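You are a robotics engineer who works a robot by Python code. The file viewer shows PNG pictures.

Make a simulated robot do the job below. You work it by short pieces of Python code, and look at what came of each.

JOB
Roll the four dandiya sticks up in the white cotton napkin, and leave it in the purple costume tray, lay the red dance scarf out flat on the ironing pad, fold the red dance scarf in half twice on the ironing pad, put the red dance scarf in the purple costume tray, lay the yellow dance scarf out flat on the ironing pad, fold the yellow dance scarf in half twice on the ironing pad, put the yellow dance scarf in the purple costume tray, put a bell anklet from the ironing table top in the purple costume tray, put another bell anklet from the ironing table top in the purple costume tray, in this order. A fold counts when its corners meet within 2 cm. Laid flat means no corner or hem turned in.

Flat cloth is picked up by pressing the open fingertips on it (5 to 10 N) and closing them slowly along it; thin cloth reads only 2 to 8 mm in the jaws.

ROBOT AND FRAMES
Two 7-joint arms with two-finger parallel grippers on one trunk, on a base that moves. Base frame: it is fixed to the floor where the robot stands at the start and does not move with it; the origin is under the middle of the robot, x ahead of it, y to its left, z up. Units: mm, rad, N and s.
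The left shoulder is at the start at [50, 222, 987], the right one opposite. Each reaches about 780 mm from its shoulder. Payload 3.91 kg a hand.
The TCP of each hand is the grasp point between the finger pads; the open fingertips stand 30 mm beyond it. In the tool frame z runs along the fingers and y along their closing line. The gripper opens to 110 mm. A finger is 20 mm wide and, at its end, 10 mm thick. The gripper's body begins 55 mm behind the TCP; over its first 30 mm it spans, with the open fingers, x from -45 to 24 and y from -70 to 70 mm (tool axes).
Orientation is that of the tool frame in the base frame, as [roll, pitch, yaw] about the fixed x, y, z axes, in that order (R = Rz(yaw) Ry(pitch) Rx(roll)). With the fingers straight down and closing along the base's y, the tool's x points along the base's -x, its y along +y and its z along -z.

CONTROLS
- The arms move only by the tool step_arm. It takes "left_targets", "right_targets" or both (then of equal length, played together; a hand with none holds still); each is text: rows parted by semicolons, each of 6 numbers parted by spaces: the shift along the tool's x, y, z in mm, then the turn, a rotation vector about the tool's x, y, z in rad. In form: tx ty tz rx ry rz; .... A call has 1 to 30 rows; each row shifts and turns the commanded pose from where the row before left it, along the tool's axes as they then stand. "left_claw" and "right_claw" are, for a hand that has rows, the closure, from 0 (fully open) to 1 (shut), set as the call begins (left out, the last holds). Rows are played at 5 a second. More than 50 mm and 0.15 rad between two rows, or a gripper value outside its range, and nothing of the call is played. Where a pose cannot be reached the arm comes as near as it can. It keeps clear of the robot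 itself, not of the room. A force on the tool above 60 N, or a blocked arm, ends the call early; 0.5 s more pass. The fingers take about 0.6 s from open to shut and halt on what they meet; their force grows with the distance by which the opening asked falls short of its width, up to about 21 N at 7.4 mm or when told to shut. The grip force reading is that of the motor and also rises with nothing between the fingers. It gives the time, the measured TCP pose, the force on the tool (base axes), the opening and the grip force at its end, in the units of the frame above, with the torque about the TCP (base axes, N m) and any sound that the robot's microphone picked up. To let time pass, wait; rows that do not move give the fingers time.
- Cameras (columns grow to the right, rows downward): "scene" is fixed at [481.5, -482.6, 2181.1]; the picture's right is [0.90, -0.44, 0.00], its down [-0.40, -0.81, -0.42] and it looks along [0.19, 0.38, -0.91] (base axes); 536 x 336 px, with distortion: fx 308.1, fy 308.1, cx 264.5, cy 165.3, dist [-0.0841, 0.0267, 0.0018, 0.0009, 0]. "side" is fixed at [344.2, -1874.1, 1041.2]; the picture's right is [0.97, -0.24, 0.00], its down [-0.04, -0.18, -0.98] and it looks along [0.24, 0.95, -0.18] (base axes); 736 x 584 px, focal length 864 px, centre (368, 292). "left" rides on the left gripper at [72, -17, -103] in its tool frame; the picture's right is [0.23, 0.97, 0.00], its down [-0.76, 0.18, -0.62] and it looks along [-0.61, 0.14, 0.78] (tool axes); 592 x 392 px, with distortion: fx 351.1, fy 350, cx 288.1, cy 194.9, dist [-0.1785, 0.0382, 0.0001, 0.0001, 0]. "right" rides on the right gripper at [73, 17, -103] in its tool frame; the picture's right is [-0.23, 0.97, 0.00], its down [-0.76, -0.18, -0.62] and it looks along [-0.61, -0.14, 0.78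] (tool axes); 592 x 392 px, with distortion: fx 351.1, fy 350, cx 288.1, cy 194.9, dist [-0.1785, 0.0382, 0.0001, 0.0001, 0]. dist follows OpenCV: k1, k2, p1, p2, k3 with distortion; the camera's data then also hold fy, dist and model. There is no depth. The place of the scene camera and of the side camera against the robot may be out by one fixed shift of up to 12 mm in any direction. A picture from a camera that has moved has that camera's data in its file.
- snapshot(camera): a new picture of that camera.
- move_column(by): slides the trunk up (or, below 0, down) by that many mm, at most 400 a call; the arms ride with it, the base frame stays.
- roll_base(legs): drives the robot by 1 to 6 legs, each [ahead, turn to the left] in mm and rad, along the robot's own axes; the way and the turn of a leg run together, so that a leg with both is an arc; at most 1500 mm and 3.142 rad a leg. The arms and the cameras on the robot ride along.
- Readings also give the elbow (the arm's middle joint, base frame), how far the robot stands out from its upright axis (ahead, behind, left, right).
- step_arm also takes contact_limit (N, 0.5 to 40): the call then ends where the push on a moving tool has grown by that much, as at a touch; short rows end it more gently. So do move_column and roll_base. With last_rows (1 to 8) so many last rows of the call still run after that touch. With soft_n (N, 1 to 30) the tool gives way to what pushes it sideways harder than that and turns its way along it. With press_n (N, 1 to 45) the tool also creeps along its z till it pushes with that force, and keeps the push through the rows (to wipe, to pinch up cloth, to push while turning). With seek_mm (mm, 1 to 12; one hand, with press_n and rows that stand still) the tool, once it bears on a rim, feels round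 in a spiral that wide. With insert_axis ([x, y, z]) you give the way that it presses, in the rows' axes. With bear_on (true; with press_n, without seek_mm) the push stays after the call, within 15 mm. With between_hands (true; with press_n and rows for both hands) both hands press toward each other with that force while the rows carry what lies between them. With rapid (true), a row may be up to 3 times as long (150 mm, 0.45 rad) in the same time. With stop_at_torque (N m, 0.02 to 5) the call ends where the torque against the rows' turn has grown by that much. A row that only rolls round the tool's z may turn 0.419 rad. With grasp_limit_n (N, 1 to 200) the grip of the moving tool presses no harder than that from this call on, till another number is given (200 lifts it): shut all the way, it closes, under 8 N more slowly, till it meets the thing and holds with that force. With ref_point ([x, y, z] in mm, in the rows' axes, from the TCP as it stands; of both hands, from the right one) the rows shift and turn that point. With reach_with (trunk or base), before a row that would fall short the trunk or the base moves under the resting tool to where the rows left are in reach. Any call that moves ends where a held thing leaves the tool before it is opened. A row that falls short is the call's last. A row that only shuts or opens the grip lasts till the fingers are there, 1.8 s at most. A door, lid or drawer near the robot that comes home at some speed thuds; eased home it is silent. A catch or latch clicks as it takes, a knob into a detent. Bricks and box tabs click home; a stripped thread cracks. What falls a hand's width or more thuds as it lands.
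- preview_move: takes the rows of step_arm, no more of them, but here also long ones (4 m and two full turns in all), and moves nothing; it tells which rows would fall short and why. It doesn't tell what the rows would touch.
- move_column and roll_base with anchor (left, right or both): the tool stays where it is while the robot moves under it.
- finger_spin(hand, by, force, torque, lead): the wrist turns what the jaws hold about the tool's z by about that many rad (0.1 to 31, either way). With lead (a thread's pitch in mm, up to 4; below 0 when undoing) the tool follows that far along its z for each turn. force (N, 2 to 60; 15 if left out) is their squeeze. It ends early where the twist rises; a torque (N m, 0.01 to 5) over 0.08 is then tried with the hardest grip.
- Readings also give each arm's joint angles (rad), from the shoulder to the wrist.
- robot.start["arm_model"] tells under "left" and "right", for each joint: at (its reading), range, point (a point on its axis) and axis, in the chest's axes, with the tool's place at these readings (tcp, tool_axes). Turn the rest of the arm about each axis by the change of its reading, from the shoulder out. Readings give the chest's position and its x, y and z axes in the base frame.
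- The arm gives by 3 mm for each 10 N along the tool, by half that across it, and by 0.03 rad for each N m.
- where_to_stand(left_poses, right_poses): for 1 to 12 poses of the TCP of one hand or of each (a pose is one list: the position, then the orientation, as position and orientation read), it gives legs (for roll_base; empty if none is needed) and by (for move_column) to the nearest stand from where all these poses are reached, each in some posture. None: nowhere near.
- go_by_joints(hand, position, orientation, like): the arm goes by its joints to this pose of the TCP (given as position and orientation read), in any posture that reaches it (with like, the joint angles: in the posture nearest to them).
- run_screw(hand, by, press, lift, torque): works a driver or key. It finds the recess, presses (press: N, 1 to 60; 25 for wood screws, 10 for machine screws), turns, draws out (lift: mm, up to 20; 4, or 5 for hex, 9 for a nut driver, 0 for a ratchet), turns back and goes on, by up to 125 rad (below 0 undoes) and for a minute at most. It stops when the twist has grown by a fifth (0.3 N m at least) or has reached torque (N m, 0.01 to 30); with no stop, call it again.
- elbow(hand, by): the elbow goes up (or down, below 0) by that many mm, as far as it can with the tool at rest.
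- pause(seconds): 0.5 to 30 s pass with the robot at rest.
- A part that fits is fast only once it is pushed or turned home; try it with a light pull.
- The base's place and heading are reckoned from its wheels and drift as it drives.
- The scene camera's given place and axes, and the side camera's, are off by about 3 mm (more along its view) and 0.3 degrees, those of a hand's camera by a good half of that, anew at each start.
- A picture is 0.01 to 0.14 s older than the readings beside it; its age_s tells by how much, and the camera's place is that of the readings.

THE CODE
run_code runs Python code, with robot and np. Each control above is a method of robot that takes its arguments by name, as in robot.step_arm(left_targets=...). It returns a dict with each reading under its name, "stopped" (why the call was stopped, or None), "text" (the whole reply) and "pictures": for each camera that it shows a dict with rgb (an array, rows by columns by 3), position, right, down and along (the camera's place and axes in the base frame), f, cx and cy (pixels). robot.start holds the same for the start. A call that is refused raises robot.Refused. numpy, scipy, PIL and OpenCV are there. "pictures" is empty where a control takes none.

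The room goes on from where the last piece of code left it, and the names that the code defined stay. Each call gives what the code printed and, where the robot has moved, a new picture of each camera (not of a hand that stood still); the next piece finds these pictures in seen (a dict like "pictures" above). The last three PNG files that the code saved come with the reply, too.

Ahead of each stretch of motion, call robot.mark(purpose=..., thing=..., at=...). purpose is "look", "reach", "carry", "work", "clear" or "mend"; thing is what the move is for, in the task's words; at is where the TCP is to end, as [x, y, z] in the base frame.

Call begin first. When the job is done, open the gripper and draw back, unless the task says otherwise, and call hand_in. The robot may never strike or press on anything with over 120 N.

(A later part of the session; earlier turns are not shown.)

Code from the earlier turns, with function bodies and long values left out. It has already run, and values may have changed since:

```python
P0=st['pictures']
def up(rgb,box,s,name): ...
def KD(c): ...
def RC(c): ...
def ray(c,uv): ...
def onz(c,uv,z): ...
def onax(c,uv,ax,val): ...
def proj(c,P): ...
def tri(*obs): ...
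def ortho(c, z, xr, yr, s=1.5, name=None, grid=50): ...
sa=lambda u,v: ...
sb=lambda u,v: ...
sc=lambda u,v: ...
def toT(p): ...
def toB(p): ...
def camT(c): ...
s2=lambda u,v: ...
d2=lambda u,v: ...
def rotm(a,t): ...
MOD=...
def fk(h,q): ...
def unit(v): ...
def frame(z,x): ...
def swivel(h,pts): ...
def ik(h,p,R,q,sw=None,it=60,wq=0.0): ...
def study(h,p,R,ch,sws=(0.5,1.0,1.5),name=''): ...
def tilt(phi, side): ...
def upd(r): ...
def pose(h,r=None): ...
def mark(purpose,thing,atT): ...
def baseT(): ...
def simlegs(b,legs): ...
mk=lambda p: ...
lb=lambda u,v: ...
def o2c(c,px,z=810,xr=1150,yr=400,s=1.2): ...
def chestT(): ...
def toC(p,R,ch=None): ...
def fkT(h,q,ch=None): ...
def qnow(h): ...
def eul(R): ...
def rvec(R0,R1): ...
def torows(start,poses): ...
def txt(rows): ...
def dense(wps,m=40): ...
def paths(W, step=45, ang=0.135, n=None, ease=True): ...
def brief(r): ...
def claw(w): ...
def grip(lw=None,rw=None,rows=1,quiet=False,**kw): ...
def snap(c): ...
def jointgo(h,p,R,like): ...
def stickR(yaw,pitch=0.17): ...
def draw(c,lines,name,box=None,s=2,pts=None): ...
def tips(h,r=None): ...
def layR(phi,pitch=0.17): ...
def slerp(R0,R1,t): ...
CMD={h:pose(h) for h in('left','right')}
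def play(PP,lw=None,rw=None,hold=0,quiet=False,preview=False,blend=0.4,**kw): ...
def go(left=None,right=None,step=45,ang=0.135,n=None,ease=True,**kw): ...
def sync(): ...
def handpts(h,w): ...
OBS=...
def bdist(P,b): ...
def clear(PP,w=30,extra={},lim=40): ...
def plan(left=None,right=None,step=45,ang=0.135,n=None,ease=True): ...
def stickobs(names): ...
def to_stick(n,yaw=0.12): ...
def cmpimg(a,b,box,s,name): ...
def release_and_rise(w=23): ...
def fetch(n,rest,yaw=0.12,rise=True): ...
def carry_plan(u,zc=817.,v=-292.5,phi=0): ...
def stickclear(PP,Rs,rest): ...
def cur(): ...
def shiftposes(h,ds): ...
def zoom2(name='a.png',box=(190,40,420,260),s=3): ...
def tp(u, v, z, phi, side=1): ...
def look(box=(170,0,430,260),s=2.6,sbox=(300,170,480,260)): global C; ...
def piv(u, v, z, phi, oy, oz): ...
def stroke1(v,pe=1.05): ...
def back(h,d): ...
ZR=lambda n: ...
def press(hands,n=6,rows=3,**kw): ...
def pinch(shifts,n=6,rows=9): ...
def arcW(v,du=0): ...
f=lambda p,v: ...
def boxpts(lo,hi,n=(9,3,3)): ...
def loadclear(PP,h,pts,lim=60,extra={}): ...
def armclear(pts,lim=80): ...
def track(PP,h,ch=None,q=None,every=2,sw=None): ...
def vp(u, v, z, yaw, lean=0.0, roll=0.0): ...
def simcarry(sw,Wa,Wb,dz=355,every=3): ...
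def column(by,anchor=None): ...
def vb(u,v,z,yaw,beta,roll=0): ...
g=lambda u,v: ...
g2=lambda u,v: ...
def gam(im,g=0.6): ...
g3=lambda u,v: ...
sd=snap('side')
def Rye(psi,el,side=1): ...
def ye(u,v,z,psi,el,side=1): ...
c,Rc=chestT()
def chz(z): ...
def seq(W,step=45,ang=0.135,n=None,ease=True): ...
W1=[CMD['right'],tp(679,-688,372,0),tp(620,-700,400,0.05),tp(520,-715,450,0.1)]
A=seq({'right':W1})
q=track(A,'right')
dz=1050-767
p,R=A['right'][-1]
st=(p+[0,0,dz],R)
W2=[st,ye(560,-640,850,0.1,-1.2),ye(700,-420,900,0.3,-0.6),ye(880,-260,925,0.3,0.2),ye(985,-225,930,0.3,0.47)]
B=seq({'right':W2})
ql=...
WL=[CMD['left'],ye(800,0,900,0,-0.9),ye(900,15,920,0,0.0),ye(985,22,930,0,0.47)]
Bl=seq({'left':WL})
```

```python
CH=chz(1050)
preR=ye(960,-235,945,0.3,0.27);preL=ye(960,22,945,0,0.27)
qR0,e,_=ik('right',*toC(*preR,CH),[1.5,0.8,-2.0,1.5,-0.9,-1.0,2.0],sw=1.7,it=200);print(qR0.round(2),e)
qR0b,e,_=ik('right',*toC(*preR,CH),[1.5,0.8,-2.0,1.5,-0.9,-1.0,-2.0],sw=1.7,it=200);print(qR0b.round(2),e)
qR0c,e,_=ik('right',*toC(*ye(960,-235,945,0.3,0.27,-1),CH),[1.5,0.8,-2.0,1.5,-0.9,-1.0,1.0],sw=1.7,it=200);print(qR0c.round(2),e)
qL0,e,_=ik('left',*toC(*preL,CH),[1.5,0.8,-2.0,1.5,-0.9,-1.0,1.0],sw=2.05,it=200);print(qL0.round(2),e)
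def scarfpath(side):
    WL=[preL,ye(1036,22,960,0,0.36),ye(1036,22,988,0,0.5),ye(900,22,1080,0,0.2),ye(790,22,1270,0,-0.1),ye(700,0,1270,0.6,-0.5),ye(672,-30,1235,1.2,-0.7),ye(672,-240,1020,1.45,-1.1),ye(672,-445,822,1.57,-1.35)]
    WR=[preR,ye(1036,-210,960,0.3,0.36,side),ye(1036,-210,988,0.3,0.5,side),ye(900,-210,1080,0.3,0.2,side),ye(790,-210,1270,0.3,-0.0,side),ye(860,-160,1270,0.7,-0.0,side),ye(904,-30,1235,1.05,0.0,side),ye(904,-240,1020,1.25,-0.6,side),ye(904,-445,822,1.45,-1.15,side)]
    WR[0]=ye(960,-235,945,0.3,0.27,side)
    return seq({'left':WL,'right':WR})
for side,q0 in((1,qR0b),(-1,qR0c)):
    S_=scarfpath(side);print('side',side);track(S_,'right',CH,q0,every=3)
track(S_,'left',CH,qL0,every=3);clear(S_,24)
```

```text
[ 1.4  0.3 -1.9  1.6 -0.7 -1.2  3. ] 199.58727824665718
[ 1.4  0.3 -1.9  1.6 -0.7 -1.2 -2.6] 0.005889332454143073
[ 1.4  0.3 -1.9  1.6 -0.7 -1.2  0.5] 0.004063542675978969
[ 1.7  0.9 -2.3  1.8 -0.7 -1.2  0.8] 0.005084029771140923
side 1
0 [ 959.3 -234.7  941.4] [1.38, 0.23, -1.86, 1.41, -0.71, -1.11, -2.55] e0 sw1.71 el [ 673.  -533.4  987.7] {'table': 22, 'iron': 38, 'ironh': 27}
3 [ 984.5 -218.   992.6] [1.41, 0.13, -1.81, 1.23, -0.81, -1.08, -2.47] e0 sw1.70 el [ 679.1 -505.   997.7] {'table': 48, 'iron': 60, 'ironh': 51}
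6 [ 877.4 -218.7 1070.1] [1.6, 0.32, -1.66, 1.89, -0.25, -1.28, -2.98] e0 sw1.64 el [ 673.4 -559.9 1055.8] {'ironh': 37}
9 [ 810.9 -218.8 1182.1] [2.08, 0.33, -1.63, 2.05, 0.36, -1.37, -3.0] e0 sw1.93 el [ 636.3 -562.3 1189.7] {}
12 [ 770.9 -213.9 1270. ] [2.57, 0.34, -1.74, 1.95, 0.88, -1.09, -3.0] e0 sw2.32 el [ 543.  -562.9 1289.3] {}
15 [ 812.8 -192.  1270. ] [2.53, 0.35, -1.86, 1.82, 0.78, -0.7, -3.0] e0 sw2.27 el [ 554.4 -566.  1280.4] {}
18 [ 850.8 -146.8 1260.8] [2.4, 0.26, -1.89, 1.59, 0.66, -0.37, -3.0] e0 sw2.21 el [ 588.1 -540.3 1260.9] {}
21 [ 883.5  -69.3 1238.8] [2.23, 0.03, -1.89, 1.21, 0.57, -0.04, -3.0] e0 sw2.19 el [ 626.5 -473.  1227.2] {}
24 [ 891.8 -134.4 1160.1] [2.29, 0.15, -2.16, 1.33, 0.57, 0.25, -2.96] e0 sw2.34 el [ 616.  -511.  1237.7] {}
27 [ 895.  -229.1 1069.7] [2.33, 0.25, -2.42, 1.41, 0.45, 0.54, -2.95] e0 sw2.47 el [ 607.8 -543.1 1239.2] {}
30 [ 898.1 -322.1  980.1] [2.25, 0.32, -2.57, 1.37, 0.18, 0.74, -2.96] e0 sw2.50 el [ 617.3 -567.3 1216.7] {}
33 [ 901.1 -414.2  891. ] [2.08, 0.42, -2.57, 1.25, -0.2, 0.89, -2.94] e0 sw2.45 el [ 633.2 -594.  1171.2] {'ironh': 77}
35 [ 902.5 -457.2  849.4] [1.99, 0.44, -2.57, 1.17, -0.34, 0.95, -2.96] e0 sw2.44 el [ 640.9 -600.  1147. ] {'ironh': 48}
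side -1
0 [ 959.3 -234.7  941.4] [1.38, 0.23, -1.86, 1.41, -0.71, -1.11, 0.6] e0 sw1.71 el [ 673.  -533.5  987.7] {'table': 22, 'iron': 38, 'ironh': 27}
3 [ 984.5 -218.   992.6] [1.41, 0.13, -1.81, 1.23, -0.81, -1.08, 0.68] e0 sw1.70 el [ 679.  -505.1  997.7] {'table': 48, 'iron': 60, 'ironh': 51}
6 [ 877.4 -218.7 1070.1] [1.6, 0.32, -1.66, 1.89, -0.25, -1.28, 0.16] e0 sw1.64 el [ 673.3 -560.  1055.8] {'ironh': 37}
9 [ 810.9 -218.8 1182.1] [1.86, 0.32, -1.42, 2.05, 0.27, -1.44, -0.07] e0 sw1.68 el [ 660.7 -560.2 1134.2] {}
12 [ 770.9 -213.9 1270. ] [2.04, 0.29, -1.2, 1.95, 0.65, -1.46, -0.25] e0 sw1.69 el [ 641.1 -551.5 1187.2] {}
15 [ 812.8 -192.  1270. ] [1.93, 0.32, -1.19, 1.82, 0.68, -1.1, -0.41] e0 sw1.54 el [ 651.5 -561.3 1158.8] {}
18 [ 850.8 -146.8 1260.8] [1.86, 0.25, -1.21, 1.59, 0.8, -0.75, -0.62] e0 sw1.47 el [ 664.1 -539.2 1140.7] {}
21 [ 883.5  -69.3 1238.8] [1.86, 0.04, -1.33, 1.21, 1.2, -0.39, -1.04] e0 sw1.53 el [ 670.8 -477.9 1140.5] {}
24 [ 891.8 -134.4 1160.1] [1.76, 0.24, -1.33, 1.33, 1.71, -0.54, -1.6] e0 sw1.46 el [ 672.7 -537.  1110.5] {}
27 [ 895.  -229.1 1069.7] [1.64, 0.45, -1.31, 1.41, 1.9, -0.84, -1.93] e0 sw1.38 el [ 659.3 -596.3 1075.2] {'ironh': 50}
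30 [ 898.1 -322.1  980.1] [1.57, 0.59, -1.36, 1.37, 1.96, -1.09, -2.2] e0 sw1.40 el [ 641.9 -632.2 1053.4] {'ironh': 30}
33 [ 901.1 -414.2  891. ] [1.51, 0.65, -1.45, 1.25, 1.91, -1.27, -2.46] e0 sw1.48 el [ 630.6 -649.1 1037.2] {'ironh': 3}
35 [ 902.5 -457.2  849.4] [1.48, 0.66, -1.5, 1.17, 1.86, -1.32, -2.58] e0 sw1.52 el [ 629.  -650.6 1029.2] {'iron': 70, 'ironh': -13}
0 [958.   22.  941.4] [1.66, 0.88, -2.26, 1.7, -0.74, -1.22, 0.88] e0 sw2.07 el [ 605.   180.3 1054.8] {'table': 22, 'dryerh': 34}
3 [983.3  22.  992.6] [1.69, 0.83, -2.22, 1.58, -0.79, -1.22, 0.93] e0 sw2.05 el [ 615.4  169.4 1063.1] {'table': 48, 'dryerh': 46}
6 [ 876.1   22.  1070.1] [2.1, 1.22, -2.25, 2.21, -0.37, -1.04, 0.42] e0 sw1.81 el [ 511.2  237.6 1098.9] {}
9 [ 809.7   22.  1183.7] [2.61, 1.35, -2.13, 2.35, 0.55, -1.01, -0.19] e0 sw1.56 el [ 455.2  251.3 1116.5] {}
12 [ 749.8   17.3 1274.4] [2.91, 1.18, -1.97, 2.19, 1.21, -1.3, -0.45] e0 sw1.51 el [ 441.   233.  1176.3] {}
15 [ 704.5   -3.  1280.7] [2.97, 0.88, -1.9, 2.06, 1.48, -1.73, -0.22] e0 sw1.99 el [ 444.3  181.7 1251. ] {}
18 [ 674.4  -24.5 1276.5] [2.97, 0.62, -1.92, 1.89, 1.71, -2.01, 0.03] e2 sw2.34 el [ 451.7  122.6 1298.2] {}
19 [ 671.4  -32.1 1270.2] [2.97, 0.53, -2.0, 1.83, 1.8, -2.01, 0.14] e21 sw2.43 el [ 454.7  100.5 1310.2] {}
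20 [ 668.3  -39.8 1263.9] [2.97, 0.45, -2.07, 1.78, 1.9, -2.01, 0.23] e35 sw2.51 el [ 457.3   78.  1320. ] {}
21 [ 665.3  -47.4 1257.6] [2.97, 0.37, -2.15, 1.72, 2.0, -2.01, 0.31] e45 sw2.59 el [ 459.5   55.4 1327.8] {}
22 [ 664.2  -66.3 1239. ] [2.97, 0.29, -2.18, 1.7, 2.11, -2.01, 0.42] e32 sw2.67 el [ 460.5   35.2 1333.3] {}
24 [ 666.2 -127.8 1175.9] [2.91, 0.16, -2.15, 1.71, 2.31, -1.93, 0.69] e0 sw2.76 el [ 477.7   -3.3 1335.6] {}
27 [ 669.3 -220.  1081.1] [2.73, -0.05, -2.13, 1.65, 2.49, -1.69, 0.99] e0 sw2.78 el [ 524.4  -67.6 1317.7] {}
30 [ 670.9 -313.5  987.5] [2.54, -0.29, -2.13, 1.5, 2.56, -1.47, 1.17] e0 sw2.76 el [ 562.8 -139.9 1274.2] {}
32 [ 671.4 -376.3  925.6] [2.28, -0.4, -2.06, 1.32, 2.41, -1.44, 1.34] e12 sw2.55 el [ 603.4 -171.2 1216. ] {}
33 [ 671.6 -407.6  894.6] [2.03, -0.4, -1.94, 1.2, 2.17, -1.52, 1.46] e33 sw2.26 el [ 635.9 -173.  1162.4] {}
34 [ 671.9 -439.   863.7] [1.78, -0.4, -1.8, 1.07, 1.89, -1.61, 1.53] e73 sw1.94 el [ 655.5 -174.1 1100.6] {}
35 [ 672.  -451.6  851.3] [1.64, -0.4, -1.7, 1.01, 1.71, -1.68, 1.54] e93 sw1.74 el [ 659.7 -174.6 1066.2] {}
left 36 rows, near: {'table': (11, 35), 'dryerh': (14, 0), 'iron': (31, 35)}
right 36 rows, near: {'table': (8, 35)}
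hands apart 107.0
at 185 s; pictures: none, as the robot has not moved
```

```python
def trk(PP,h,ch,q):
    out=[]
    for p,R in PP[h]:
        q,e,pts=ik(h,*toC(p,R,ch),q,None,it=30);w=fkT(h,q,ch)[2];out.append((q.copy(),e,w))
    return out
def rep(PP,h,ch,q,every=3):
    o=trk(PP,h,ch,q);rng=MOD[h]['rng']
    for i,(q,e,w) in enumerate(o):
        if i%every==0 or i==len(o)-1 or e>3:
            p,R=PP[h][i];print(h[0],i,(p+R[:,2]*30).round(),np.round(q,2).tolist(),'e%.0f'%e,'el',w[3].round(),'wr',w[5].round(),armclear(w,50))
    return o[-1][0]
def pullpath():
    WL=[preL,ye(1036,22,960,0,0.36),ye(1036,22,988,0,0.5),ye(920,22,1060,0,0.2),ye(800,22,1150,0,-0.1)]
    WR=[ye(960,-235,945,0.3,0.27,-1),ye(1036,-210,960,0.3,0.36,-1),ye(1036,-210,988,0.3,0.5,-1),ye(920,-210,1060,0.3,0.2,-1),ye(800,-210,1150,0.3,-0.1,-1)]
    return seq({'left':WL,'right':WR})
S1=pullpath();q1R=rep(S1,'right',CH,qR0c,4);q1L=rep(S1,'left',CH,qL0,4)
for dz in(130,):
    CH2=chz(1050+dz);upz=lambda a:(a[0]+[0,0,dz],a[1])
    WL=[upz(S1['left'][-1]),ye(720,20,1270,0.4,-0.5),ye(695,-5,1235,0.9,-0.95),ye(695,-210,1025,1.3,-1.3),ye(695,-415,822,1.5,-1.42)]
    WR=[upz(S1['right'][-1]),ye(850,-170,1270,0.6,-0.1,-1),ye(930,-5,1235,0.95,-0.15,-1),ye(930,-210,1025,1.15,-0.7,-1),ye(930,-415,822,1.25,-1.15,-1)]
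    S2=seq({'left':WL,'right':WR});rep(S2,'right',CH2,q1R,2);rep(S2,'left',CH2,q1L,2);clear(S2,4)
```

```text
r 0 [ 986. -227.  950.] [1.38, 0.23, -1.86, 1.42, -0.71, -1.11, 0.59] e0 el [ 673. -534.  988.] wr [ 785. -289.  885.] {'table': 22, 'iron': 38, 'ironh': 26}
r 4 [ 980. -210. 1023.] [1.46, 0.22, -1.77, 1.48, -0.63, -1.11, 0.47] e0 el [ 678. -531. 1014.] wr [ 783. -271.  947.] {'ironh': 31}
r 8 [ 846. -210. 1116.] [1.75, 0.33, -1.51, 2.09, 0.2, -1.45, -0.01] e0 el [ 668. -562. 1103.] wr [ 636. -275. 1112.] {}
r 10 [ 800. -210. 1150.] [1.87, 0.3, -1.35, 2.15, 0.5, -1.59, -0.09] e0 el [ 661. -553. 1139.] wr [ 591. -275. 1172.] {}
l 0 [986.  22. 950.] [1.66, 0.88, -2.27, 1.7, -0.74, -1.22, 0.88] e0 el [ 605.  181. 1055.] wr [776.  22. 885.] {'table': 22, 'dryerh': 35}
l 4 [ 980.   22. 1023.] [1.81, 0.95, -2.24, 1.8, -0.69, -1.16, 0.79] e0 el [ 586.  195. 1081.] wr [774.  22. 947.] {}
l 8 [ 846.   22. 1116.] [2.45, 1.39, -2.22, 2.42, 0.27, -1.01, -0.04] e0 el [ 457.  255. 1095.] wr [ 626.   22. 1112.] {}
l 10 [ 800.   22. 1150.] [2.68, 1.45, -2.11, 2.48, 0.76, -1.13, -0.32] e0 el [ 437.  259. 1092.] wr [ 581.   22. 1172.] {}
r 0 [ 808. -204. 1278.] [1.85, 0.31, -1.36, 2.14, 0.49, -1.51, -0.11] e0 el [ 662. -558. 1263.] wr [ 602. -278. 1300.] {}
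r 2 [ 832. -185. 1274.] [1.79, 0.36, -1.36, 2.06, 0.48, -1.25, -0.19] e0 el [ 662. -571. 1247.] wr [ 638. -288. 1296.] {}
r 4 [ 857. -156. 1267.] [1.75, 0.35, -1.38, 1.92, 0.49, -0.99, -0.28] e0 el [ 666. -568. 1234.] wr [ 680. -285. 1290.] {}
r 6 [ 889.  -89. 1253.] [1.73, 0.19, -1.42, 1.63, 0.55, -0.73, -0.4] e0 el [ 678. -520. 1230.] wr [ 733. -241. 1280.] {}
r 8 [ 921.  -24. 1239.] [1.77, -0.01, -1.53, 1.25, 0.79, -0.42, -0.6] e0 el [ 678. -461. 1240.] wr [ 787. -196. 1271.] {}
r 10 [ 930.  -50. 1188.] [1.89, 0.04, -1.82, 1.24, 1.34, -0.21, -0.94] e0 el [ 671. -477. 1270.] wr [ 814. -227. 1247.] {}
r 12 [ 930. -113. 1122.] [1.8, 0.21, -1.79, 1.33, 1.81, -0.33, -1.56] e0 el [ 674. -526. 1243.] wr [ 832. -286. 1217.] {}
r 14 [ 930. -178. 1057.] [1.68, 0.33, -1.72, 1.33, 1.93, -0.54, -1.87] e0 el [ 671. -564. 1207.] wr [ 851. -339. 1184.] {}
r 16 [ 930. -242.  993.] [1.59, 0.42, -1.72, 1.3, 1.98, -0.69, -2.07] e0 el [ 664. -588. 1183.] wr [ 867. -387. 1146.] {}
r 18 [ 930. -306.  929.] [1.52, 0.48, -1.76, 1.23, 1.99, -0.79, -2.24] e0 el [ 657. -604. 1163.] wr [ 880. -431. 1103.] {}
r 20 [ 930. -370.  866.] [1.45, 0.49, -1.79, 1.1, 1.99, -0.88, -2.41] e0 el [ 652. -608. 1142.] wr [ 893. -472. 1057.] {}
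r 22 [ 930. -415.  822.] [1.38, 0.47, -1.81, 0.95, 1.99, -0.93, -2.54] e0 el [ 652. -603. 1124.] wr [ 902. -500. 1023.] {}
l 0 [ 788.   22. 1278.] [2.72, 1.4, -2.08, 2.5, 0.86, -1.26, -0.28] e0 el [ 441.  255. 1239.] wr [ 571.    9. 1314.] {}
l 2 [ 751.   21. 1274.] [2.81, 1.21, -2.0, 2.48, 1.19, -1.56, -0.14] e0 el [ 452.  237. 1293.] wr [ 550.  -29. 1349.] {}
l 4 [ 718.   18. 1267.] [2.85, 1.03, -1.95, 2.39, 1.49, -1.76, 0.03] e0 el [ 460.  210. 1340.] wr [ 547.  -62. 1380.] {}
l 6 [ 709.    9. 1252.] [2.8, 0.89, -1.96, 2.27, 1.68, -1.83, 0.22] e0 el [ 476.  183. 1369.] wr [ 574.  -87. 1397.] {}
l 8 [ 698.   -2. 1239.] [2.76, 0.79, -1.98, 2.13, 1.87, -1.89, 0.37] e0 el [ 493.  162. 1384.] wr [ 606. -103. 1411.] {}
l 10 [ 695.  -50. 1188.] [2.64, 0.64, -1.99, 2.11, 1.99, -1.78, 0.65] e0 el [ 528.  125. 1396.] wr [ 630. -144. 1376.] {}
l 12 [ 695. -114. 1122.] [2.49, 0.44, -2.01, 2.07, 2.05, -1.6, 0.93] e0 el [ 574.   73. 1395.] wr [ 651. -195. 1322.] {}
l 14 [ 695. -178. 1057.] [2.33, 0.25, -2.03, 1.98, 2.06, -1.43, 1.14] e0 el [ 617.   18. 1375.] wr [ 670. -244. 1266.] {}
l 16 [ 695. -242.  993.] [2.17, 0.05, -2.06, 1.84, 2.03, -1.29, 1.3] e0 el [ 649.  -42. 1340.] wr [ 682. -295. 1206.] {}
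l 18 [ 695. -306.  930.] [2.01, -0.16, -2.1, 1.63, 2.0, -1.21, 1.4] e0 el [ 664. -106. 1293.] wr [ 686. -352. 1145.] {}
l 20 [ 695. -370.  866.] [1.81, -0.37, -2.17, 1.33, 1.98, -1.17, 1.42] e0 el [ 660. -164. 1233.] wr [ 690. -409. 1083.] {}
l 21 [ 695. -402.  835.] [1.59, -0.4, -2.09, 1.14, 1.81, -1.26, 1.44] e17 el [ 661. -172. 1176.] wr [ 701. -430. 1052.] {}
l 22 [ 695. -415.  822.] [1.46, -0.4, -1.99, 1.04, 1.65, -1.35, 1.44] e24 el [ 658. -173. 1143.] wr [ 705. -438. 1038.] {}
left 23 rows, near: {'table': (14, 22)}
right 23 rows, near: {'table': (12, 22)}
hands apart 108.0
at 185 s; pictures: none, as the robot has not moved
```

```python
CH=chz(1110)
preR=ye(960,-232,945,0.3,0.27,-1)
qR0,e,_=ik('right',*toC(*preR,CH),[1.5,0.8,-2.0,1.5,-0.9,-1.0,1.0],sw=1.75,it=200);print(qR0.round(2),e)
qL0,e,_=ik('left',*toC(*preL,CH),[1.5,0.8,-2.0,1.5,-0.9,-1.0,1.0],sw=1.9,it=200);print(qL0.round(2),e)
WL=[preL,ye(1036,22,960,0,0.36),ye(1036,22,988,0,0.5),ye(930,22,1090,0,0.15),ye(830,22,1220,0,-0.25),ye(745,22,1285,0,-0.55)]
WR=[preR,ye(1036,-210,960,0.3,0.36,-1),ye(1036,-210,988,0.3,0.5,-1),ye(930,-210,1090,0.3,0.15,-1),ye(830,-210,1220,0.3,-0.2,-1),ye(745,-210,1285,0.3,-0.45,-1)]
S1=seq({'left':WL,'right':WR});q1R=rep(S1,'right',CH,qR0,3);q1L=rep(S1,'left',CH,qL0,3)
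WL=[S1['left'][-1],ye(715,40,1265,0.35,-0.65),ye(695,25,1235,0.8,-0.8),ye(695,-185,1025,1.25,-1.25),ye(695,-392,822,1.5,-1.5)]
WR=[S1['right'][-1],ye(875,-130,1265,0.6,-0.25,-1),ye(930,25,1235,0.95,-0.15,-1),ye(930,-185,1025,1.15,-0.7,-1),ye(930,-392,822,1.25,-1.2,-1)]
S2=seq({'left':WL,'right':WR});rep(S2,'right',CH,q1R,3);rep(S2,'left',CH,q1L,3);clear(S2,4)
print('exit')
W1=[CMD['right'],tp(679,-688,372,0),tp(620,-705,395,0.03),tp(530,-735,420,0.0)]
A=seq({'right':W1});q=rep(A,'right',chestT(),qnow('right'),2)
for s in np.linspace(0,1,9):
    qq=q+(qR0-q)*s;p,R,w=fkT('right',qq,CH);print(round(s,2),(p+30*R[:,2]).round(),R[:,2].round(2),'el',w[3].round(),'wr',w[5].round(),armclear(w,50),min((round(bdist(handpts('right',24)@R.T+p,b).min()),n) for n,b in OBS.items()))
```

```text
[ 1.3  0.2 -2.   1.4 -0.8 -1.2  0.7] 0.0032206423160143862
[ 1.3  0.9 -2.   1.7 -0.9 -1.2  0.8] 0.004280606397816357
r 0 [ 987. -224.  950.] [1.29, 0.16, -1.96, 1.26, -0.8, -1.15, 0.73] e0 el [ 669. -513. 1022.] wr [ 786. -287.  885.] {'table': 22}
r 3 [1015. -210. 1008.] [1.34, 0.07, -1.91, 1.09, -0.86, -1.12, 0.81] e0 el [ 675. -486. 1035.] wr [ 824. -269.  916.] {}
r 6 [ 927. -210. 1094.] [1.58, 0.31, -1.74, 1.81, -0.24, -1.22, 0.23] e0 el [ 675. -556. 1109.] wr [ 719. -274. 1063.] {}
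r 9 [ 852. -210. 1191.] [1.88, 0.33, -1.48, 2.02, 0.48, -1.39, -0.07] e0 el [ 659. -562. 1199.] wr [ 644. -275. 1218.] {}
r 12 [ 759. -210. 1275.] [2.15, 0.25, -1.18, 1.9, 1.14, -1.65, -0.24] e0 el [ 626. -539. 1277.] wr [ 566. -270. 1362.] {}
r 13 [ 745. -210. 1285.] [2.19, 0.23, -1.14, 1.86, 1.21, -1.69, -0.26] e0 el [ 620. -534. 1287.] wr [ 556. -269. 1381.] {}
l 0 [987.  22. 950.] [1.3, 0.88, -1.95, 1.56, -0.93, -1.17, 0.86] e0 el [ 597.  179. 1048.] wr [776.  22. 885.] {'table': 22, 'dryerh': 35}
l 3 [1015.   22. 1008.] [1.36, 0.83, -1.91, 1.45, -0.98, -1.15, 0.91] e0 el [ 611.  168. 1058.] wr [815.  22. 916.] {'dryerh': 49}
l 6 [ 927.   22. 1094.] [1.68, 1.22, -1.87, 2.12, -0.37, -0.98, 0.32] e0 el [ 524.  236. 1118.] wr [ 709.   22. 1063.] {}
l 9 [ 852.   22. 1191.] [2.17, 1.35, -1.72, 2.32, 0.71, -1.09, -0.35] e0 el [ 475.  251. 1155.] wr [ 635.   22. 1227.] {}
l 12 [ 759.   22. 1275.] [2.53, 1.21, -1.51, 2.11, 1.51, -1.58, -0.66] e0 el [ 473.  237. 1211.] wr [ 566.   22. 1381.] {}
l 13 [ 745.   22. 1285.] [2.57, 1.18, -1.49, 2.06, 1.58, -1.65, -0.68] e0 el [ 473.  232. 1221.] wr [ 557.   22. 1400.] {}
r 0 [ 770. -195. 1281.] [2.13, 0.23, -1.17, 1.84, 1.13, -1.58, -0.31] e0 el [ 630. -534. 1273.] wr [ 581. -266. 1369.] {}
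r 3 [ 878. -121. 1263.] [1.91, 0.16, -1.27, 1.56, 0.88, -1.04, -0.58] e0 el [ 664. -512. 1213.] wr [ 705. -245. 1316.] {}
r 6 [ 923.    5. 1239.] [1.81, -0.18, -1.3, 0.98, 1.1, -0.55, -1.04] e0 el [ 668. -411. 1184.] wr [ 789. -166. 1274.] {}
r 9 [ 930.  -55. 1153.] [1.69, 0.01, -1.31, 1.13, 1.43, -0.66, -1.45] e0 el [ 682. -469. 1150.] wr [ 823. -231. 1231.] {}
r 12 [ 930. -153. 1056.] [1.58, 0.24, -1.32, 1.25, 1.64, -0.87, -1.75] e0 el [ 679. -536. 1116.] wr [ 851. -314. 1184.] {}
r 15 [ 930. -250.  961.] [1.49, 0.39, -1.37, 1.26, 1.71, -1.04, -1.98] e0 el [ 666. -579. 1091.] wr [ 875. -382. 1127.] {}
r 18 [ 930. -346.  866.] [1.41, 0.47, -1.46, 1.16, 1.7, -1.15, -2.2] e0 el [ 655. -602. 1069.] wr [ 895. -442. 1061.] {'ironh': 35}
r 20 [ 930. -392.  822.] [1.38, 0.48, -1.5, 1.06, 1.68, -1.19, -2.32] e0 el [ 652. -604. 1059.] wr [ 905. -468. 1027.] {'ironh': 19}
l 0 [ 740.   25. 1281.] [2.58, 1.16, -1.5, 2.07, 1.57, -1.7, -0.61] e0 el [ 474.  230. 1226.] wr [ 555.   14. 1400.] {}
l 3 [ 714.   39. 1263.] [2.63, 1.06, -1.55, 2.1, 1.58, -1.95, -0.31] e0 el [ 482.  215. 1252.] wr [ 552.  -24. 1398.] {}
l 6 [ 698.   27. 1239.] [2.82, 0.85, -1.88, 2.04, 1.76, -2.01, 0.09] e0 el [ 475.  176. 1308.] wr [ 582.  -78. 1394.] {}
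l 9 [ 695.  -56. 1153.] [2.65, 0.61, -1.91, 2.04, 1.99, -1.87, 0.62] e0 el [ 526.  117. 1333.] wr [ 622. -155. 1335.] {}
l 12 [ 695. -153. 1056.] [2.44, 0.34, -1.94, 1.96, 2.11, -1.62, 1.01] e0 el [ 590.   44. 1324.] wr [ 661. -229. 1260.] {}
l 15 [ 695. -250.  961.] [2.22, 0.07, -1.99, 1.8, 2.09, -1.37, 1.26] e0 el [ 640.  -37. 1284.] wr [ 681. -301. 1175.] {}
l 18 [ 695. -347.  866.] [1.98, -0.21, -2.06, 1.53, 2.03, -1.18, 1.42] e0 el [ 662. -119. 1217.] wr [ 690. -374. 1084.] {}
l 20 [ 695. -392.  822.] [1.85, -0.34, -2.1, 1.35, 2.01, -1.12, 1.45] e0 el [ 662. -155. 1177.] wr [ 694. -407. 1041.] {}
left 21 rows, near: {'table': (14, 20)}
right 21 rows, near: {'table': (12, 20)}
hands apart 114.0
exit
r 0 [ 679. -688.  352.] [0.45, 1.33, -0.93, 1.73, -1.89, 1.16, -1.2] e0 el [ 429. -764.  693.] wr [ 679. -688.  572.] {'legR': 50}
r 2 [ 621. -705.  394.] [0.37, 1.61, -0.94, 1.94, -1.75, 1.06, -1.2] e0 el [ 393. -776.  766.] wr [ 628. -705.  614.] {'legR': 48, 'apron': 36}
r 4 [ 545. -730.  416.] [0.3, 1.94, -1.12, 2.1, -1.64, 0.71, -1.3] e0 el [ 362. -762.  856.] wr [ 546. -730.  636.] {}
r 5 [ 530. -735.  420.] [0.3, 1.99, -1.18, 2.12, -1.62, 0.65, -1.33] e0 el [ 357. -756.  870.] wr [ 530. -735.  640.] {}
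0.0 [ 530. -735.  763.] [ 0. -0. -1.] el [ 357. -756. 1213.] wr [ 530. -735.  983.] {} (40, 'table')
0.12 [ 608. -667.  727.] [ 0.3  0.2 -0.9] el [ 368. -773. 1150.] wr [ 552. -719.  933.] {'iron': 49} (-17, 'table')
0.25 [ 690. -600.  717.] [ 0.5  0.4 -0.8] el [ 396. -775. 1090.] wr [ 584. -687.  889.] {'table': 29, 'iron': 11} (-41, 'iron')
0.38 [ 767. -535.  727.] [ 0.7  0.5 -0.6] el [ 438. -763. 1040.] wr [ 622. -640.  856.] {'table': -7, 'iron': -27, 'ironh': 35, 'apron': 32} (-45, 'iron')
0.5 [ 834. -472.  751.] [ 0.8  0.5 -0.4] el [ 488. -738. 1005.] wr [ 663. -580.  837.] {'table': -26, 'iron': -68, 'ironh': 0, 'apron': 12} (-40, 'iron')
0.62 [ 889. -409.  787.] [ 0.9  0.5 -0.2] el [ 542. -700.  985.] wr [ 700. -512.  833.] {'table': -30, 'iron': -53, 'ironh': 14, 'apron': 20} (-20, 'table')
0.75 [ 930. -348.  831.] [ 0.9  0.4 -0.1] el [ 594. -651.  983.] wr [ 730. -440.  842.] {'table': -21, 'iron': -34, 'ironh': 20, 'apron': 46} (-20, 'table')
0.88 [ 954. -288.  884.] [0.9 0.3 0.1] el [ 637. -595.  997.] wr [ 750. -366.  861.] {'table': -2, 'iron': 13, 'ironh': 17} (-12, 'table')
1.0 [ 960. -232.  945.] [0.9 0.3 0.3] el [ 667. -532. 1023.] wr [ 757. -295.  886.] {'table': 23, 'ironh': 39} (24, 'table')
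at 185 s; pictures: none, as the robot has not moved
```

```python
def wd(w,d,x):  # pose from wrist point, tool direction, x hint
    R=frame(d,x);return (np.array(w,float)+R[:,2]*190,R)
def jsim(h,q0,q1,ch,n=9,w_=24):
    for s in np.linspace(0,1,n):
        qq=q0+(q1-q0)*s;p,R,w=fkT(h,qq,ch);print(round(s,2),(p+30*R[:,2]).round(),R[:,2].round(2),'el',w[3].round(),'wr',w[5].round(),armclear(w,50),min((round(bdist(handpts(h,w_)@R.T+p,b).min()),n) for n,b in OBS.items()))
W1=[CMD['right'],tp(679,-688,372,0),tp(610,-712,395,0.02),tp(495,-745,425,0.0)]
A=seq({'right':W1});qa=rep(A,'right',chestT(),qnow('right'),2);clear(A,30)
dz=1110-767;p,R=A['right'][-1];st=(p+[0,0,dz],R)
W2=[st,wd((545,-735,1055),(0.05,0.45,-0.9),(0,1,0)),wd((650,-620,1085),(0.35,0.68,-0.62),(0.3,0.6,0.7))]
B=seq({'right':W2});qb=rep(B,'right',CH,qa,2);clear(B,24)
preR=ye(950,-237,975,0.3,0.2,-1);preL=ye(950,22,975,0,0.2)
qR0,e,_=ik('right',*toC(*preR,CH),[1.5,0.8,-2.0,1.5,-0.9,-1.0,1.0],sw=1.9,it=200);print(qR0.round(2),e)
jsim('right',qb,qR0,CH)
ql=qnow('left')
for z in np.linspace(767,1110,12): ql,e,_=ik('left',*toC(*CMD['left'],chz(z)),ql,it=30)
Bl=seq({'left':[CMD['left'],ye(820,5,915,0,-0.8),preL]});ql=rep(Bl,'left',CH,ql,3);clear(Bl,24)
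```

```text
r 0 [ 679. -688.  351.] [0.45, 1.33, -0.94, 1.73, -1.89, 1.16, -1.2] e0 el [ 429. -764.  693.] wr [ 679. -688.  571.] {'legR': 50}
r 2 [ 624. -707.  390.] [0.37, 1.6, -0.95, 1.93, -1.76, 1.04, -1.21] e0 el [ 393. -776.  764.] wr [ 627. -707.  610.] {'legR': 47, 'apron': 39}
r 4 [ 548. -730.  411.] [0.29, 1.92, -1.11, 2.09, -1.65, 0.72, -1.29] e0 el [ 365. -764.  850.] wr [ 550. -730.  631.] {}
r 6 [ 495. -745.  425.] [0.29, 2.09, -1.29, 2.15, -1.57, 0.53, -1.43] e0 el [ 348. -745.  894.] wr [ 495. -745.  645.] {}
right 7 rows, near: {'tray': (4, 0)}
r 0 [ 506. -725.  784.] [0.33, 2.11, -1.26, 2.17, -1.37, 0.58, -1.59] e0 el [ 341. -742. 1242.] wr [ 504. -744. 1003.] {}
r 2 [ 541. -664.  835.] [0.5, 2.12, -1.18, 2.18, -0.97, 0.8, -1.82] e0 el [ 320. -739. 1237.] wr [ 532. -738. 1042.] {}
r 4 [ 591. -602.  876.] [0.55, 2.04, -1.04, 2.2, -0.79, 0.88, -1.68] e0 el [ 326. -750. 1217.] wr [ 568. -715. 1063.] {}
r 6 [ 653. -540.  908.] [0.51, 1.88, -0.82, 2.21, -0.79, 0.8, -1.33] e0 el [ 354. -765. 1183.] wr [ 607. -676. 1075.] {}
r 8 [ 716. -480.  940.] [0.43, 1.6, -0.54, 2.21, -1.04, 0.76, -0.81] e0 el [ 396. -776. 1115.] wr [ 643. -630. 1084.] {}
r 9 [ 728. -468.  946.] [0.44, 1.51, -0.51, 2.2, -1.14, 0.78, -0.69] e0 el [ 407. -775. 1094.] wr [ 650. -620. 1085.] {}
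right 10 rows, near: {'iron': (6, 5), 'ironh': (-1, 7)}
[ 1.5  0.2 -2.1  1.6 -0.6 -1.3  0.6] 0.0031689223511756695
0.0 [ 728. -468.  946.] [ 0.4  0.7 -0.6] el [ 407. -775. 1094.] wr [ 650. -620. 1085.] {} (20, 'ironh')
0.12 [ 777. -431.  964.] [ 0.5  0.8 -0.4] el [ 434. -767. 1054.] wr [ 673. -605. 1048.] {'ironh': 19} (22, 'ironh')
0.25 [ 823. -398.  977.] [ 0.6  0.8 -0.2] el [ 469. -751. 1024.] wr [ 696. -573. 1015.] {'ironh': -8} (9, 'ironh')
0.38 [ 863. -364.  982.] [ 0.7  0.8 -0. ] el [ 510. -729. 1005.] wr [ 717. -528.  990.] {'iron': 37, 'ironh': -3} (17, 'ironh')
0.5 [ 895. -328.  977.] [0.7 0.7 0. ] el [ 552. -700.  998.] wr [ 733. -476.  971.] {'iron': 26, 'ironh': 11} (57, 'iron')
0.62 [ 918. -292.  968.] [0.8 0.6 0.1] el [ 593. -665. 1003.] wr [ 741. -421.  957.] {'iron': 28, 'ironh': 16} (80, 'table')
0.75 [ 933. -262.  959.] [0.9 0.5 0.1] el [ 629. -627. 1019.] wr [ 743. -371.  947.] {'iron': 43, 'ironh': 15} (72, 'table')
0.88 [ 943. -243.  959.] [0.9 0.4 0.1] el [ 657. -585. 1044.] wr [ 743. -330.  938.] {'ironh': 26} (68, 'table')
1.0 [ 950. -237.  975.] [0.9 0.3 0.2] el [ 676. -541. 1076.] wr [ 744. -301.  931.] {} (71, 'table')
l 0 [727. -17. 883.] [2.15, 1.02, -2.28, 2.16, 1.64, -1.2, -0.51] e0 el [ 552.  208. 1192.] wr [ 709.  -17. 1102.] {}
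l 3 [779.  -5. 899.] [2.18, 1.12, -2.32, 2.26, 1.2, -1.07, -0.33] e0 el [ 528.  225. 1181.] wr [ 681.   -5. 1096.] {}
l 6 [830.   6. 919.] [2.09, 1.2, -2.34, 2.3, 0.63, -0.98, -0.08] e0 el [ 517.  235. 1159.] wr [ 666.    6. 1066.] {}
l 9 [881.  13. 941.] [1.87, 1.18, -2.28, 2.22, -0.01, -0.98, 0.27] e0 el [ 530.  232. 1136.] wr [ 675.   13. 1017.] {}
l 12 [929.  19. 964.] [1.65, 1.07, -2.21, 2.0, -0.56, -1.11, 0.62] e0 el [ 561.  215. 1110.] wr [709.  19. 959.] {}
l 14 [950.  22. 975.] [1.56, 0.99, -2.19, 1.84, -0.75, -1.2, 0.77] e0 el [ 580.  202. 1097.] wr [734.  22. 931.] {}
left 15 rows, near: {}
at 185 s; pictures: none, as the robot has not moved
```

```python
W2=[st,wd((505,-745,1110),(0.0,0.35,-0.93),(0,1,0)),wd((590,-680,1170),(0.35,0.6,-0.7),(0.3,0.6,0.7))]
B=seq({'right':W2});qb=rep(B,'right',CH,qa,2);clear(B,24)
for zz,el in((1010,0.1),(1040,0.05)):
    preR=ye(940,-240,zz,0.3,el,-1)
    qR0,e,_=ik('right',*toC(*preR,CH),[1.5,0.8,-2.0,1.5,-0.9,-1.0,1.0],sw=1.9,it=200);print(qR0.round(2),e)
    jsim('right',qb,qR0,CH)
```

```text
r 0 [ 497. -731.  792.] [0.33, 2.15, -1.28, 2.18, -1.37, 0.57, -1.6] e0 el [ 338. -736. 1252.] wr [ 497. -745. 1011.] {}
r 2 [ 502. -690.  865.] [0.52, 2.31, -1.22, 2.23, -0.95, 0.85, -1.89] e0 el [ 295. -709. 1275.] wr [ 502. -745. 1078.] {}
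r 4 [ 533. -646.  923.] [0.6, 2.34, -1.07, 2.24, -0.7, 1.02, -1.84] e0 el [ 279. -702. 1275.] wr [ 521. -737. 1123.] {}
r 6 [ 594. -600.  964.] [0.6, 2.27, -0.89, 2.23, -0.52, 0.98, -1.59] e0 el [ 291. -714. 1265.] wr [ 554. -715. 1147.] {}
r 8 [ 656. -555. 1005.] [0.53, 2.18, -0.67, 2.23, -0.41, 0.84, -1.33] e0 el [ 313. -727. 1257.] wr [ 584. -687. 1166.] {}
r 9 [ 668. -546. 1014.] [0.51, 2.17, -0.62, 2.23, -0.39, 0.8, -1.27] e0 el [ 319. -729. 1256.] wr [ 590. -680. 1170.] {}
right 10 rows, near: {}
[ 1.6  0.3 -2.   1.8 -0.3 -1.2  0.5] 0.005874052041574512
0.0 [ 668. -546. 1014.] [ 0.3  0.6 -0.7] el [ 319. -729. 1256.] wr [ 590. -680. 1170.] {} (54, 'ironh')
0.12 [ 735. -549. 1015.] [ 0.6  0.7 -0.5] el [ 336. -760. 1192.] wr [ 607. -692. 1122.] {} (34, 'ironh')
0.25 [ 796. -541. 1009.] [ 0.7  0.6 -0.3] el [ 371. -775. 1134.] wr [ 637. -678. 1075.] {} (-1, 'ironh')
0.38 [ 851. -516.  996.] [ 0.8  0.6 -0.2] el [ 423. -773. 1088.] wr [ 673. -639. 1036.] {'ironh': 9} (-11, 'ironh')
0.5 [ 896. -471.  983.] [ 0.9  0.5 -0.1] el [ 483. -755. 1058.] wr [ 707. -580. 1010.] {'ironh': -20} (3, 'ironh')
0.62 [ 928. -412.  974.] [ 0.9  0.4 -0.1] el [ 545. -723. 1047.] wr [ 732. -509.  996.] {'ironh': 0} (42, 'ironh')
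0.75 [ 945. -348.  974.] [ 0.9  0.4 -0.1] el [ 602. -677. 1055.] wr [ 743. -434.  992.] {'ironh': 18} (100, 'table')
0.88 [ 948. -289.  985.] [ 0.9  0.3 -0. ] el [ 646. -622. 1078.] wr [ 741. -364.  990.] {'ironh': 41} (108, 'table')
1.0 [ 940. -240. 1010.] [0.9 0.3 0.1] el [ 674. -559. 1112.] wr [ 731. -305.  988.] {} (119, 'table')
[ 1.7  0.3 -2.   1.8 -0.2 -1.2  0.4] 0.01145117454210983
0.0 [ 668. -546. 1014.] [ 0.3  0.6 -0.7] el [ 319. -729. 1256.] wr [ 590. -680. 1170.] {} (54, 'ironh')
0.12 [ 734. -545. 1022.] [ 0.6  0.7 -0.5] el [ 334. -760. 1193.] wr [ 606. -690. 1126.] {} (42, 'ironh')
0.25 [ 794. -535. 1024.] [ 0.7  0.6 -0.3] el [ 370. -775. 1136.] wr [ 636. -676. 1084.] {} (12, 'ironh')
0.38 [ 849. -509. 1020.] [ 0.8  0.6 -0.1] el [ 421. -774. 1091.] wr [ 672. -637. 1051.] {'ironh': 22} (-9, 'ironh')
0.5 [ 894. -464. 1014.] [ 0.8  0.5 -0.1] el [ 482. -757. 1064.] wr [ 707. -579. 1032.] {'ironh': -1} (9, 'ironh')
0.62 [ 926. -405. 1010.] [ 0.9  0.5 -0.1] el [ 544. -726. 1057.] wr [ 732. -509. 1025.] {'ironh': 14} (47, 'ironh')
0.75 [ 943. -342. 1011.] [ 0.9  0.4 -0.1] el [ 601. -682. 1070.] wr [ 744. -435. 1026.] {'ironh': 32} (122, 'ironh')
0.88 [ 947. -285. 1020.] [ 0.9  0.4 -0. ] el [ 644. -627. 1098.] wr [ 742. -365. 1029.] {} (135, 'rail')
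1.0 [ 940. -240. 1040.] [0.9 0.3 0.1] el [ 670. -566. 1137.] wr [ 730. -305. 1029.] {} (127, 'rail')
at 185 s; pictures: none, as the robot has not moved
```

```python
W2=[st,wd((505,-745,1110),(0.0,0.35,-0.93),(0,1,0)),wd((600,-670,1180),(0.3,0.55,-0.75),(0.3,0.6,0.7)),wd((680,-520,1165),(0.42,0.55,-0.72),(0.75,0.2,0.6)),wd((715,-390,1095),(0.5,0.55,-0.66),(0.85,-0.3,0.4))]
B=seq({'right':W2});qb=rep(B,'right',CH,qa,2);clear(B,24)
preR=ye(950,-237,975,0.3,0.2,-1)
qR0,e,_=ik('right',*toC(*preR,CH),[1.5,0.8,-2.0,1.5,-0.9,-1.0,1.0],sw=1.9,it=200);print(qR0.round(2),e)
jsim('right',qb,qR0,CH)
```

```text
r 0 [ 497. -731.  793.] [0.33, 2.16, -1.27, 2.18, -1.36, 0.58, -1.61] e0 el [ 337. -735. 1253.] wr [ 497. -745. 1012.] {}
r 2 [ 503. -686.  871.] [0.53, 2.32, -1.21, 2.23, -0.92, 0.87, -1.9] e0 el [ 292. -707. 1276.] wr [ 503. -745. 1082.] {}
r 4 [ 542. -640.  928.] [0.59, 2.33, -1.03, 2.24, -0.68, 1.02, -1.79] e0 el [ 282. -702. 1277.] wr [ 528. -731. 1128.] {}
r 6 [ 606. -591.  970.] [0.54, 2.26, -0.79, 2.24, -0.53, 0.96, -1.49] e0 el [ 301. -714. 1271.] wr [ 566. -703. 1156.] {}
r 8 [ 669. -544. 1011.] [0.4, 2.19, -0.5, 2.23, -0.44, 0.82, -1.18] e0 el [ 333. -724. 1269.] wr [ 601. -668. 1180.] {}
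r 10 [ 710. -486. 1009.] [0.05, 2.23, -0.15, 2.26, -0.38, 0.57, -0.83] e0 el [ 391. -715. 1292.] wr [ 633. -610. 1173.] {}
r 12 [ 752. -428. 1007.] [-0.25, 2.4, 0.14, 2.23, -0.22, 0.34, -0.57] e0 el [ 455. -679. 1319.] wr [ 664. -551. 1167.] {}
r 14 [ 784. -369.  993.] [-0.47, 2.57, 0.33, 2.19, -0.04, 0.13, -0.36] e1 el [ 514. -638. 1327.] wr [ 688. -492. 1149.] {}
r 15 [ 797. -339.  980.] [-0.58, 2.57, 0.42, 2.16, 0.03, 0.02, -0.26] e35 el [ 537. -637. 1313.] wr [ 696. -476. 1134.] {}
r 16 [ 809. -310.  967.] [-0.69, 2.57, 0.51, 2.13, 0.26, -0.09, -0.34] e70 el [ 558. -636. 1296.] wr [ 706. -461. 1120.] {}
r 17 [ 821. -280.  954.] [-0.86, 2.57, 0.69, 2.07, 0.73, -0.24, -0.72] e68 el [ 588. -634. 1266.] wr [ 716. -431. 1105.] {}
r 18 [ 826. -268.  949.] [-1.05, 2.57, 0.9, 2.04, 0.95, -0.4, -1.01] e18 el [ 613. -632. 1229.] wr [ 717. -398. 1096.] {}
right 19 rows, near: {}
[ 1.5  0.2 -2.1  1.6 -0.6 -1.3  0.6] 0.0031689223511756695
0.0 [ 831. -277.  952.] [ 0.5  0.6 -0.7] el [ 613. -632. 1229.] wr [ 717. -398. 1096.] {} (128, 'table')
0.12 [ 913. -514.  999.] [ 0.8  0.1 -0.6] el [ 528. -701. 1248.] wr [ 734. -542. 1123.] {} (53, 'ironh')
0.25 [ 890. -715. 1010.] [ 0.8 -0.2 -0.5] el [ 448. -750. 1215.] wr [ 703. -663. 1112.] {} (12, 'ironh')
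0.38 [ 841. -815.  946.] [ 0.8 -0.4 -0.5] el [ 402. -774. 1141.] wr [ 670. -721. 1048.] {'ironh': 21} (-18, 'ironh')
0.5 [ 835. -799.  853.] [ 0.7 -0.5 -0.5] el [ 409. -770. 1056.] wr [ 674. -700.  965.] {'iron': 10, 'ironh': -17} (-49, 'iron')
0.62 [ 881. -691.  796.] [ 0.8 -0.4 -0.5] el [ 464. -740.  991.] wr [ 709. -611.  909.] {'table': 46, 'iron': -46, 'ironh': -52} (-48, 'iron')
0.75 [ 939. -536.  810.] [ 0.9 -0.2 -0.4] el [ 547. -688.  972.] wr [ 743. -489.  898.] {'table': 35, 'iron': -30, 'ironh': 5} (-19, 'table')
0.88 [ 968. -375.  883.] [ 1.  -0.  -0.1] el [ 627. -619. 1004.] wr [ 750. -375.  914.] {'iron': 24, 'ironh': 15} (14, 'table')
1.0 [ 950. -237.  975.] [0.9 0.3 0.2] el [ 676. -541. 1076.] wr [ 744. -301.  931.] {} (71, 'table')
at 185 s; pictures: none, as the robot has not moved
```

```python
W2=[st,wd((500,-745,1100),(0.0,0.35,-0.93),(0,1,0)),wd((560,-705,1165),(0.3,0.55,-0.75),(0.3,0.6,0.7))]
B=seq({'right':W2});qb=rep(B,'right',CH,qa,4);clear(B,24)
for Hp,sw in((ye(880,-240,1120,0.4,-0.15,-1),1.9),(ye(880,-240,1100,0.4,-0.3,-1),1.8)):
    qH,e,_=ik('right',*toC(*Hp,CH),[1.5,0.8,-2.0,1.5,0,-1.0,0.0],sw=sw,it=200);print(qH.round(2),e)
    jsim('right',qb,qH,CH)
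    D=seq({'right':[Hp,preR,ye(1036,-210,960,0.3,0.36,-1)]});rep(D,'right',CH,qH,4)
```

```text
r 0 [ 496. -730.  792.] [0.33, 2.16, -1.28, 2.18, -1.36, 0.57, -1.61] e0 el [ 337. -735. 1252.] wr [ 496. -745. 1011.] {}
r 4 [ 534. -644.  921.] [0.61, 2.34, -1.1, 2.24, -0.68, 1.0, -1.82] e0 el [ 278. -701. 1275.] wr [ 518. -738. 1120.] {}
r 8 [ 628. -581.  996.] [0.59, 2.28, -0.8, 2.24, -0.39, 0.89, -1.41] e0 el [ 291. -711. 1269.] wr [ 560. -705. 1165.] {}
right 9 rows, near: {}
[ 2.   0.5 -1.8  2.1  0.3 -1.1  0.2] 0.005820517664920739
0.0 [ 628. -581.  996.] [ 0.3  0.6 -0.8] el [ 291. -711. 1269.] wr [ 560. -705. 1165.] {} (68, 'ironh')
0.12 [ 697. -557. 1017.] [ 0.5  0.7 -0.5] el [ 303. -747. 1208.] wr [ 578. -703. 1130.] {} (35, 'ironh')
0.25 [ 759. -532. 1045.] [ 0.7  0.7 -0.3] el [ 338. -769. 1153.] wr [ 609. -682. 1104.] {} (36, 'ironh')
0.38 [ 811. -499. 1071.] [ 0.8  0.7 -0.1] el [ 390. -776. 1113.] wr [ 645. -642. 1091.] {} (34, 'ironh')
0.5 [ 853. -453. 1093.] [0.8 0.6 0. ] el [ 453. -768. 1093.] wr [ 679. -588. 1093.] {} (66, 'ironh')
0.62 [ 880. -395. 1109.] [0.8 0.6 0. ] el [ 518. -745. 1096.] wr [ 701. -523. 1107.] {} (99, 'ironh')
0.75 [ 892. -332. 1117.] [ 0.8  0.6 -0. ] el [ 575. -709. 1120.] wr [ 708. -453. 1126.] {} (138, 'rail')
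0.88 [ 890. -277. 1120.] [ 0.9  0.5 -0.1] el [ 616. -662. 1160.] wr [ 700. -386. 1144.] {} (139, 'rail')
1.0 [ 880. -240. 1120.] [ 0.9  0.4 -0.1] el [ 637. -605. 1210.] wr [ 680. -325. 1153.] {} (149, 'rail')
r 0 [ 892. -239. 1096.] [1.87, 0.46, -1.86, 2.04, 0.15, -1.11, 0.24] e0 el [ 649. -599. 1186.] wr [ 689. -321. 1116.] {}
r 4 [ 980. -228.  970.] [1.39, 0.19, -2.0, 1.39, -0.66, -1.17, 0.68] e0 el [ 675. -524. 1050.] wr [ 777. -291.  914.] {}
r 6 [1036. -210.  960.] [1.3, -0.02, -2.02, 0.88, -0.83, -1.05, 0.95] e0 el [ 671. -460. 1022.] wr [ 839. -271.  883.] {'table': 20}
[ 1.9  0.5 -1.7  2.   0.5 -1.1 -0. ] 0.0038022360318587236
0.0 [ 628. -581.  996.] [ 0.3  0.6 -0.8] el [ 291. -711. 1269.] wr [ 560. -705. 1165.] {} (68, 'ironh')
0.12 [ 700. -557. 1022.] [ 0.6  0.7 -0.5] el [ 304. -747. 1209.] wr [ 579. -704. 1132.] {} (39, 'ironh')
0.25 [ 763. -535. 1053.] [ 0.7  0.7 -0.2] el [ 338. -769. 1155.] wr [ 610. -684. 1107.] {} (43, 'ironh')
0.38 [ 816. -506. 1080.] [ 0.8  0.6 -0.1] el [ 390. -776. 1114.] wr [ 647. -646. 1095.] {} (40, 'ironh')
0.5 [ 859. -464. 1099.] [0.8 0.6 0. ] el [ 452. -768. 1092.] wr [ 682. -594. 1097.] {} (62, 'ironh')
0.62 [ 889. -407. 1110.] [ 0.8  0.6 -0. ] el [ 516. -746. 1091.] wr [ 706. -530. 1111.] {} (99, 'ironh')
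0.75 [ 900. -342. 1113.] [ 0.8  0.5 -0.1] el [ 574. -710. 1110.] wr [ 715. -459. 1132.] {} (130, 'rail')
0.88 [ 896. -282. 1109.] [ 0.8  0.5 -0.2] el [ 618. -663. 1146.] wr [ 708. -388. 1152.] {} (133, 'rail')
1.0 [ 880. -240. 1100.] [ 0.9  0.4 -0.3] el [ 643. -606. 1192.] wr [ 686. -322. 1165.] {} (149, 'rail')
r 0 [ 892. -239. 1079.] [1.8, 0.47, -1.75, 2.02, 0.31, -1.09, 0.06] e0 el [ 652. -602. 1167.] wr [ 693. -320. 1126.] {}
r 4 [ 980. -228.  970.] [1.31, 0.23, -1.88, 1.39, -0.74, -1.11, 0.61] e0 el [ 668. -533. 1029.] wr [ 777. -291.  914.] {'ironh': 40}
r 6 [1036. -210.  960.] [1.25, -0.0, -1.89, 0.88, -0.93, -1.01, 0.9] e0 el [ 667. -465. 1009.] wr [ 839. -271.  883.] {'table': 20}
at 185 s; pictures: none, as the robot has not moved
```

```python
mark('clear','purple costume tray',(495,-745,455))
r=grip(rw=31,quiet=True)
W1=[tp(679,-688,380,0),tp(610,-712,400,0.02),tp(495,-745,425,0.0)]
A=plan(right=W1,step=45);print([tuple((p+30*R[:,2]).round()) for p,R in A['right']])
r=play(A)
if not r['stopped']:
    mark('reach','red dance scarf',(495,-745,798))
    r=column(343,'left')
```

```text
[(np.float64(679.0), np.float64(-688.0), np.float64(352.0)), (np.float64(667.0), np.float64(-692.0), np.float64(384.0)), (np.float64(628.0), np.float64(-706.0), np.float64(395.0)), (np.float64(589.0), np.float64(-718.0), np.float64(405.0)), (np.float64(550.0), np.float64(-729.0), np.float64(413.0)), (np.float64(511.0), np.float64(-740.0), np.float64(422.0)), (np.float64(495.0), np.float64(-745.0), np.float64(425.0))]
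t=187.8 stop=None
 l p[715.8 -19.4 909.1] z[0.0, -0.0, -1.0] x[-0.0, 1.0, -0.0] F[ 0.4 -0.3 -0.9] w43.8 g0.2 q[2.61, 0.74, -1.93, 1.48, 2.3, -2.01, -0.78] el[525.2 150.  964. ]
 r p[ 494.6 -744.9  455.1] z[0.0, 0.0, -1.0] x[-0.0, 1.0, 0.0] F[-0.1  1.1 -0.1] w30.8 g0.0 q[0.31, 2.09, -1.3, 2.15, -1.57, 0.54, -1.44] el[ 346.6 -745.1  893. ]
 chest z 767 right joints allow a turn about the tool's z of: [4.363, -1.571]
t=193.2 stop=None
 l p[715.  -19.4 908.8] z[-0.0, -0.0, -1.0] x[0.0, 1.0, -0.0] F[ 0.5 -0.8 -0.5] w43.8 g0.0 q[2.13, 1.0, -2.27, 2.13, 1.72, -1.23, -0.55] el[ 556.9  204.2 1191. ]
 r p[ 495.1 -744.7  798.2] z[-0.0, 0.0, -1.0] x[-0.0, 1.0, 0.0] F[-1.5  0.2 -0.3] w30.8 g0.1 q[0.33, 2.09, -1.31, 2.15, -1.57, 0.55, -1.44] el[ 343.5 -745.3 1234. ]
 chest z 1109
at 193 s; pictures: scene, right, side
```

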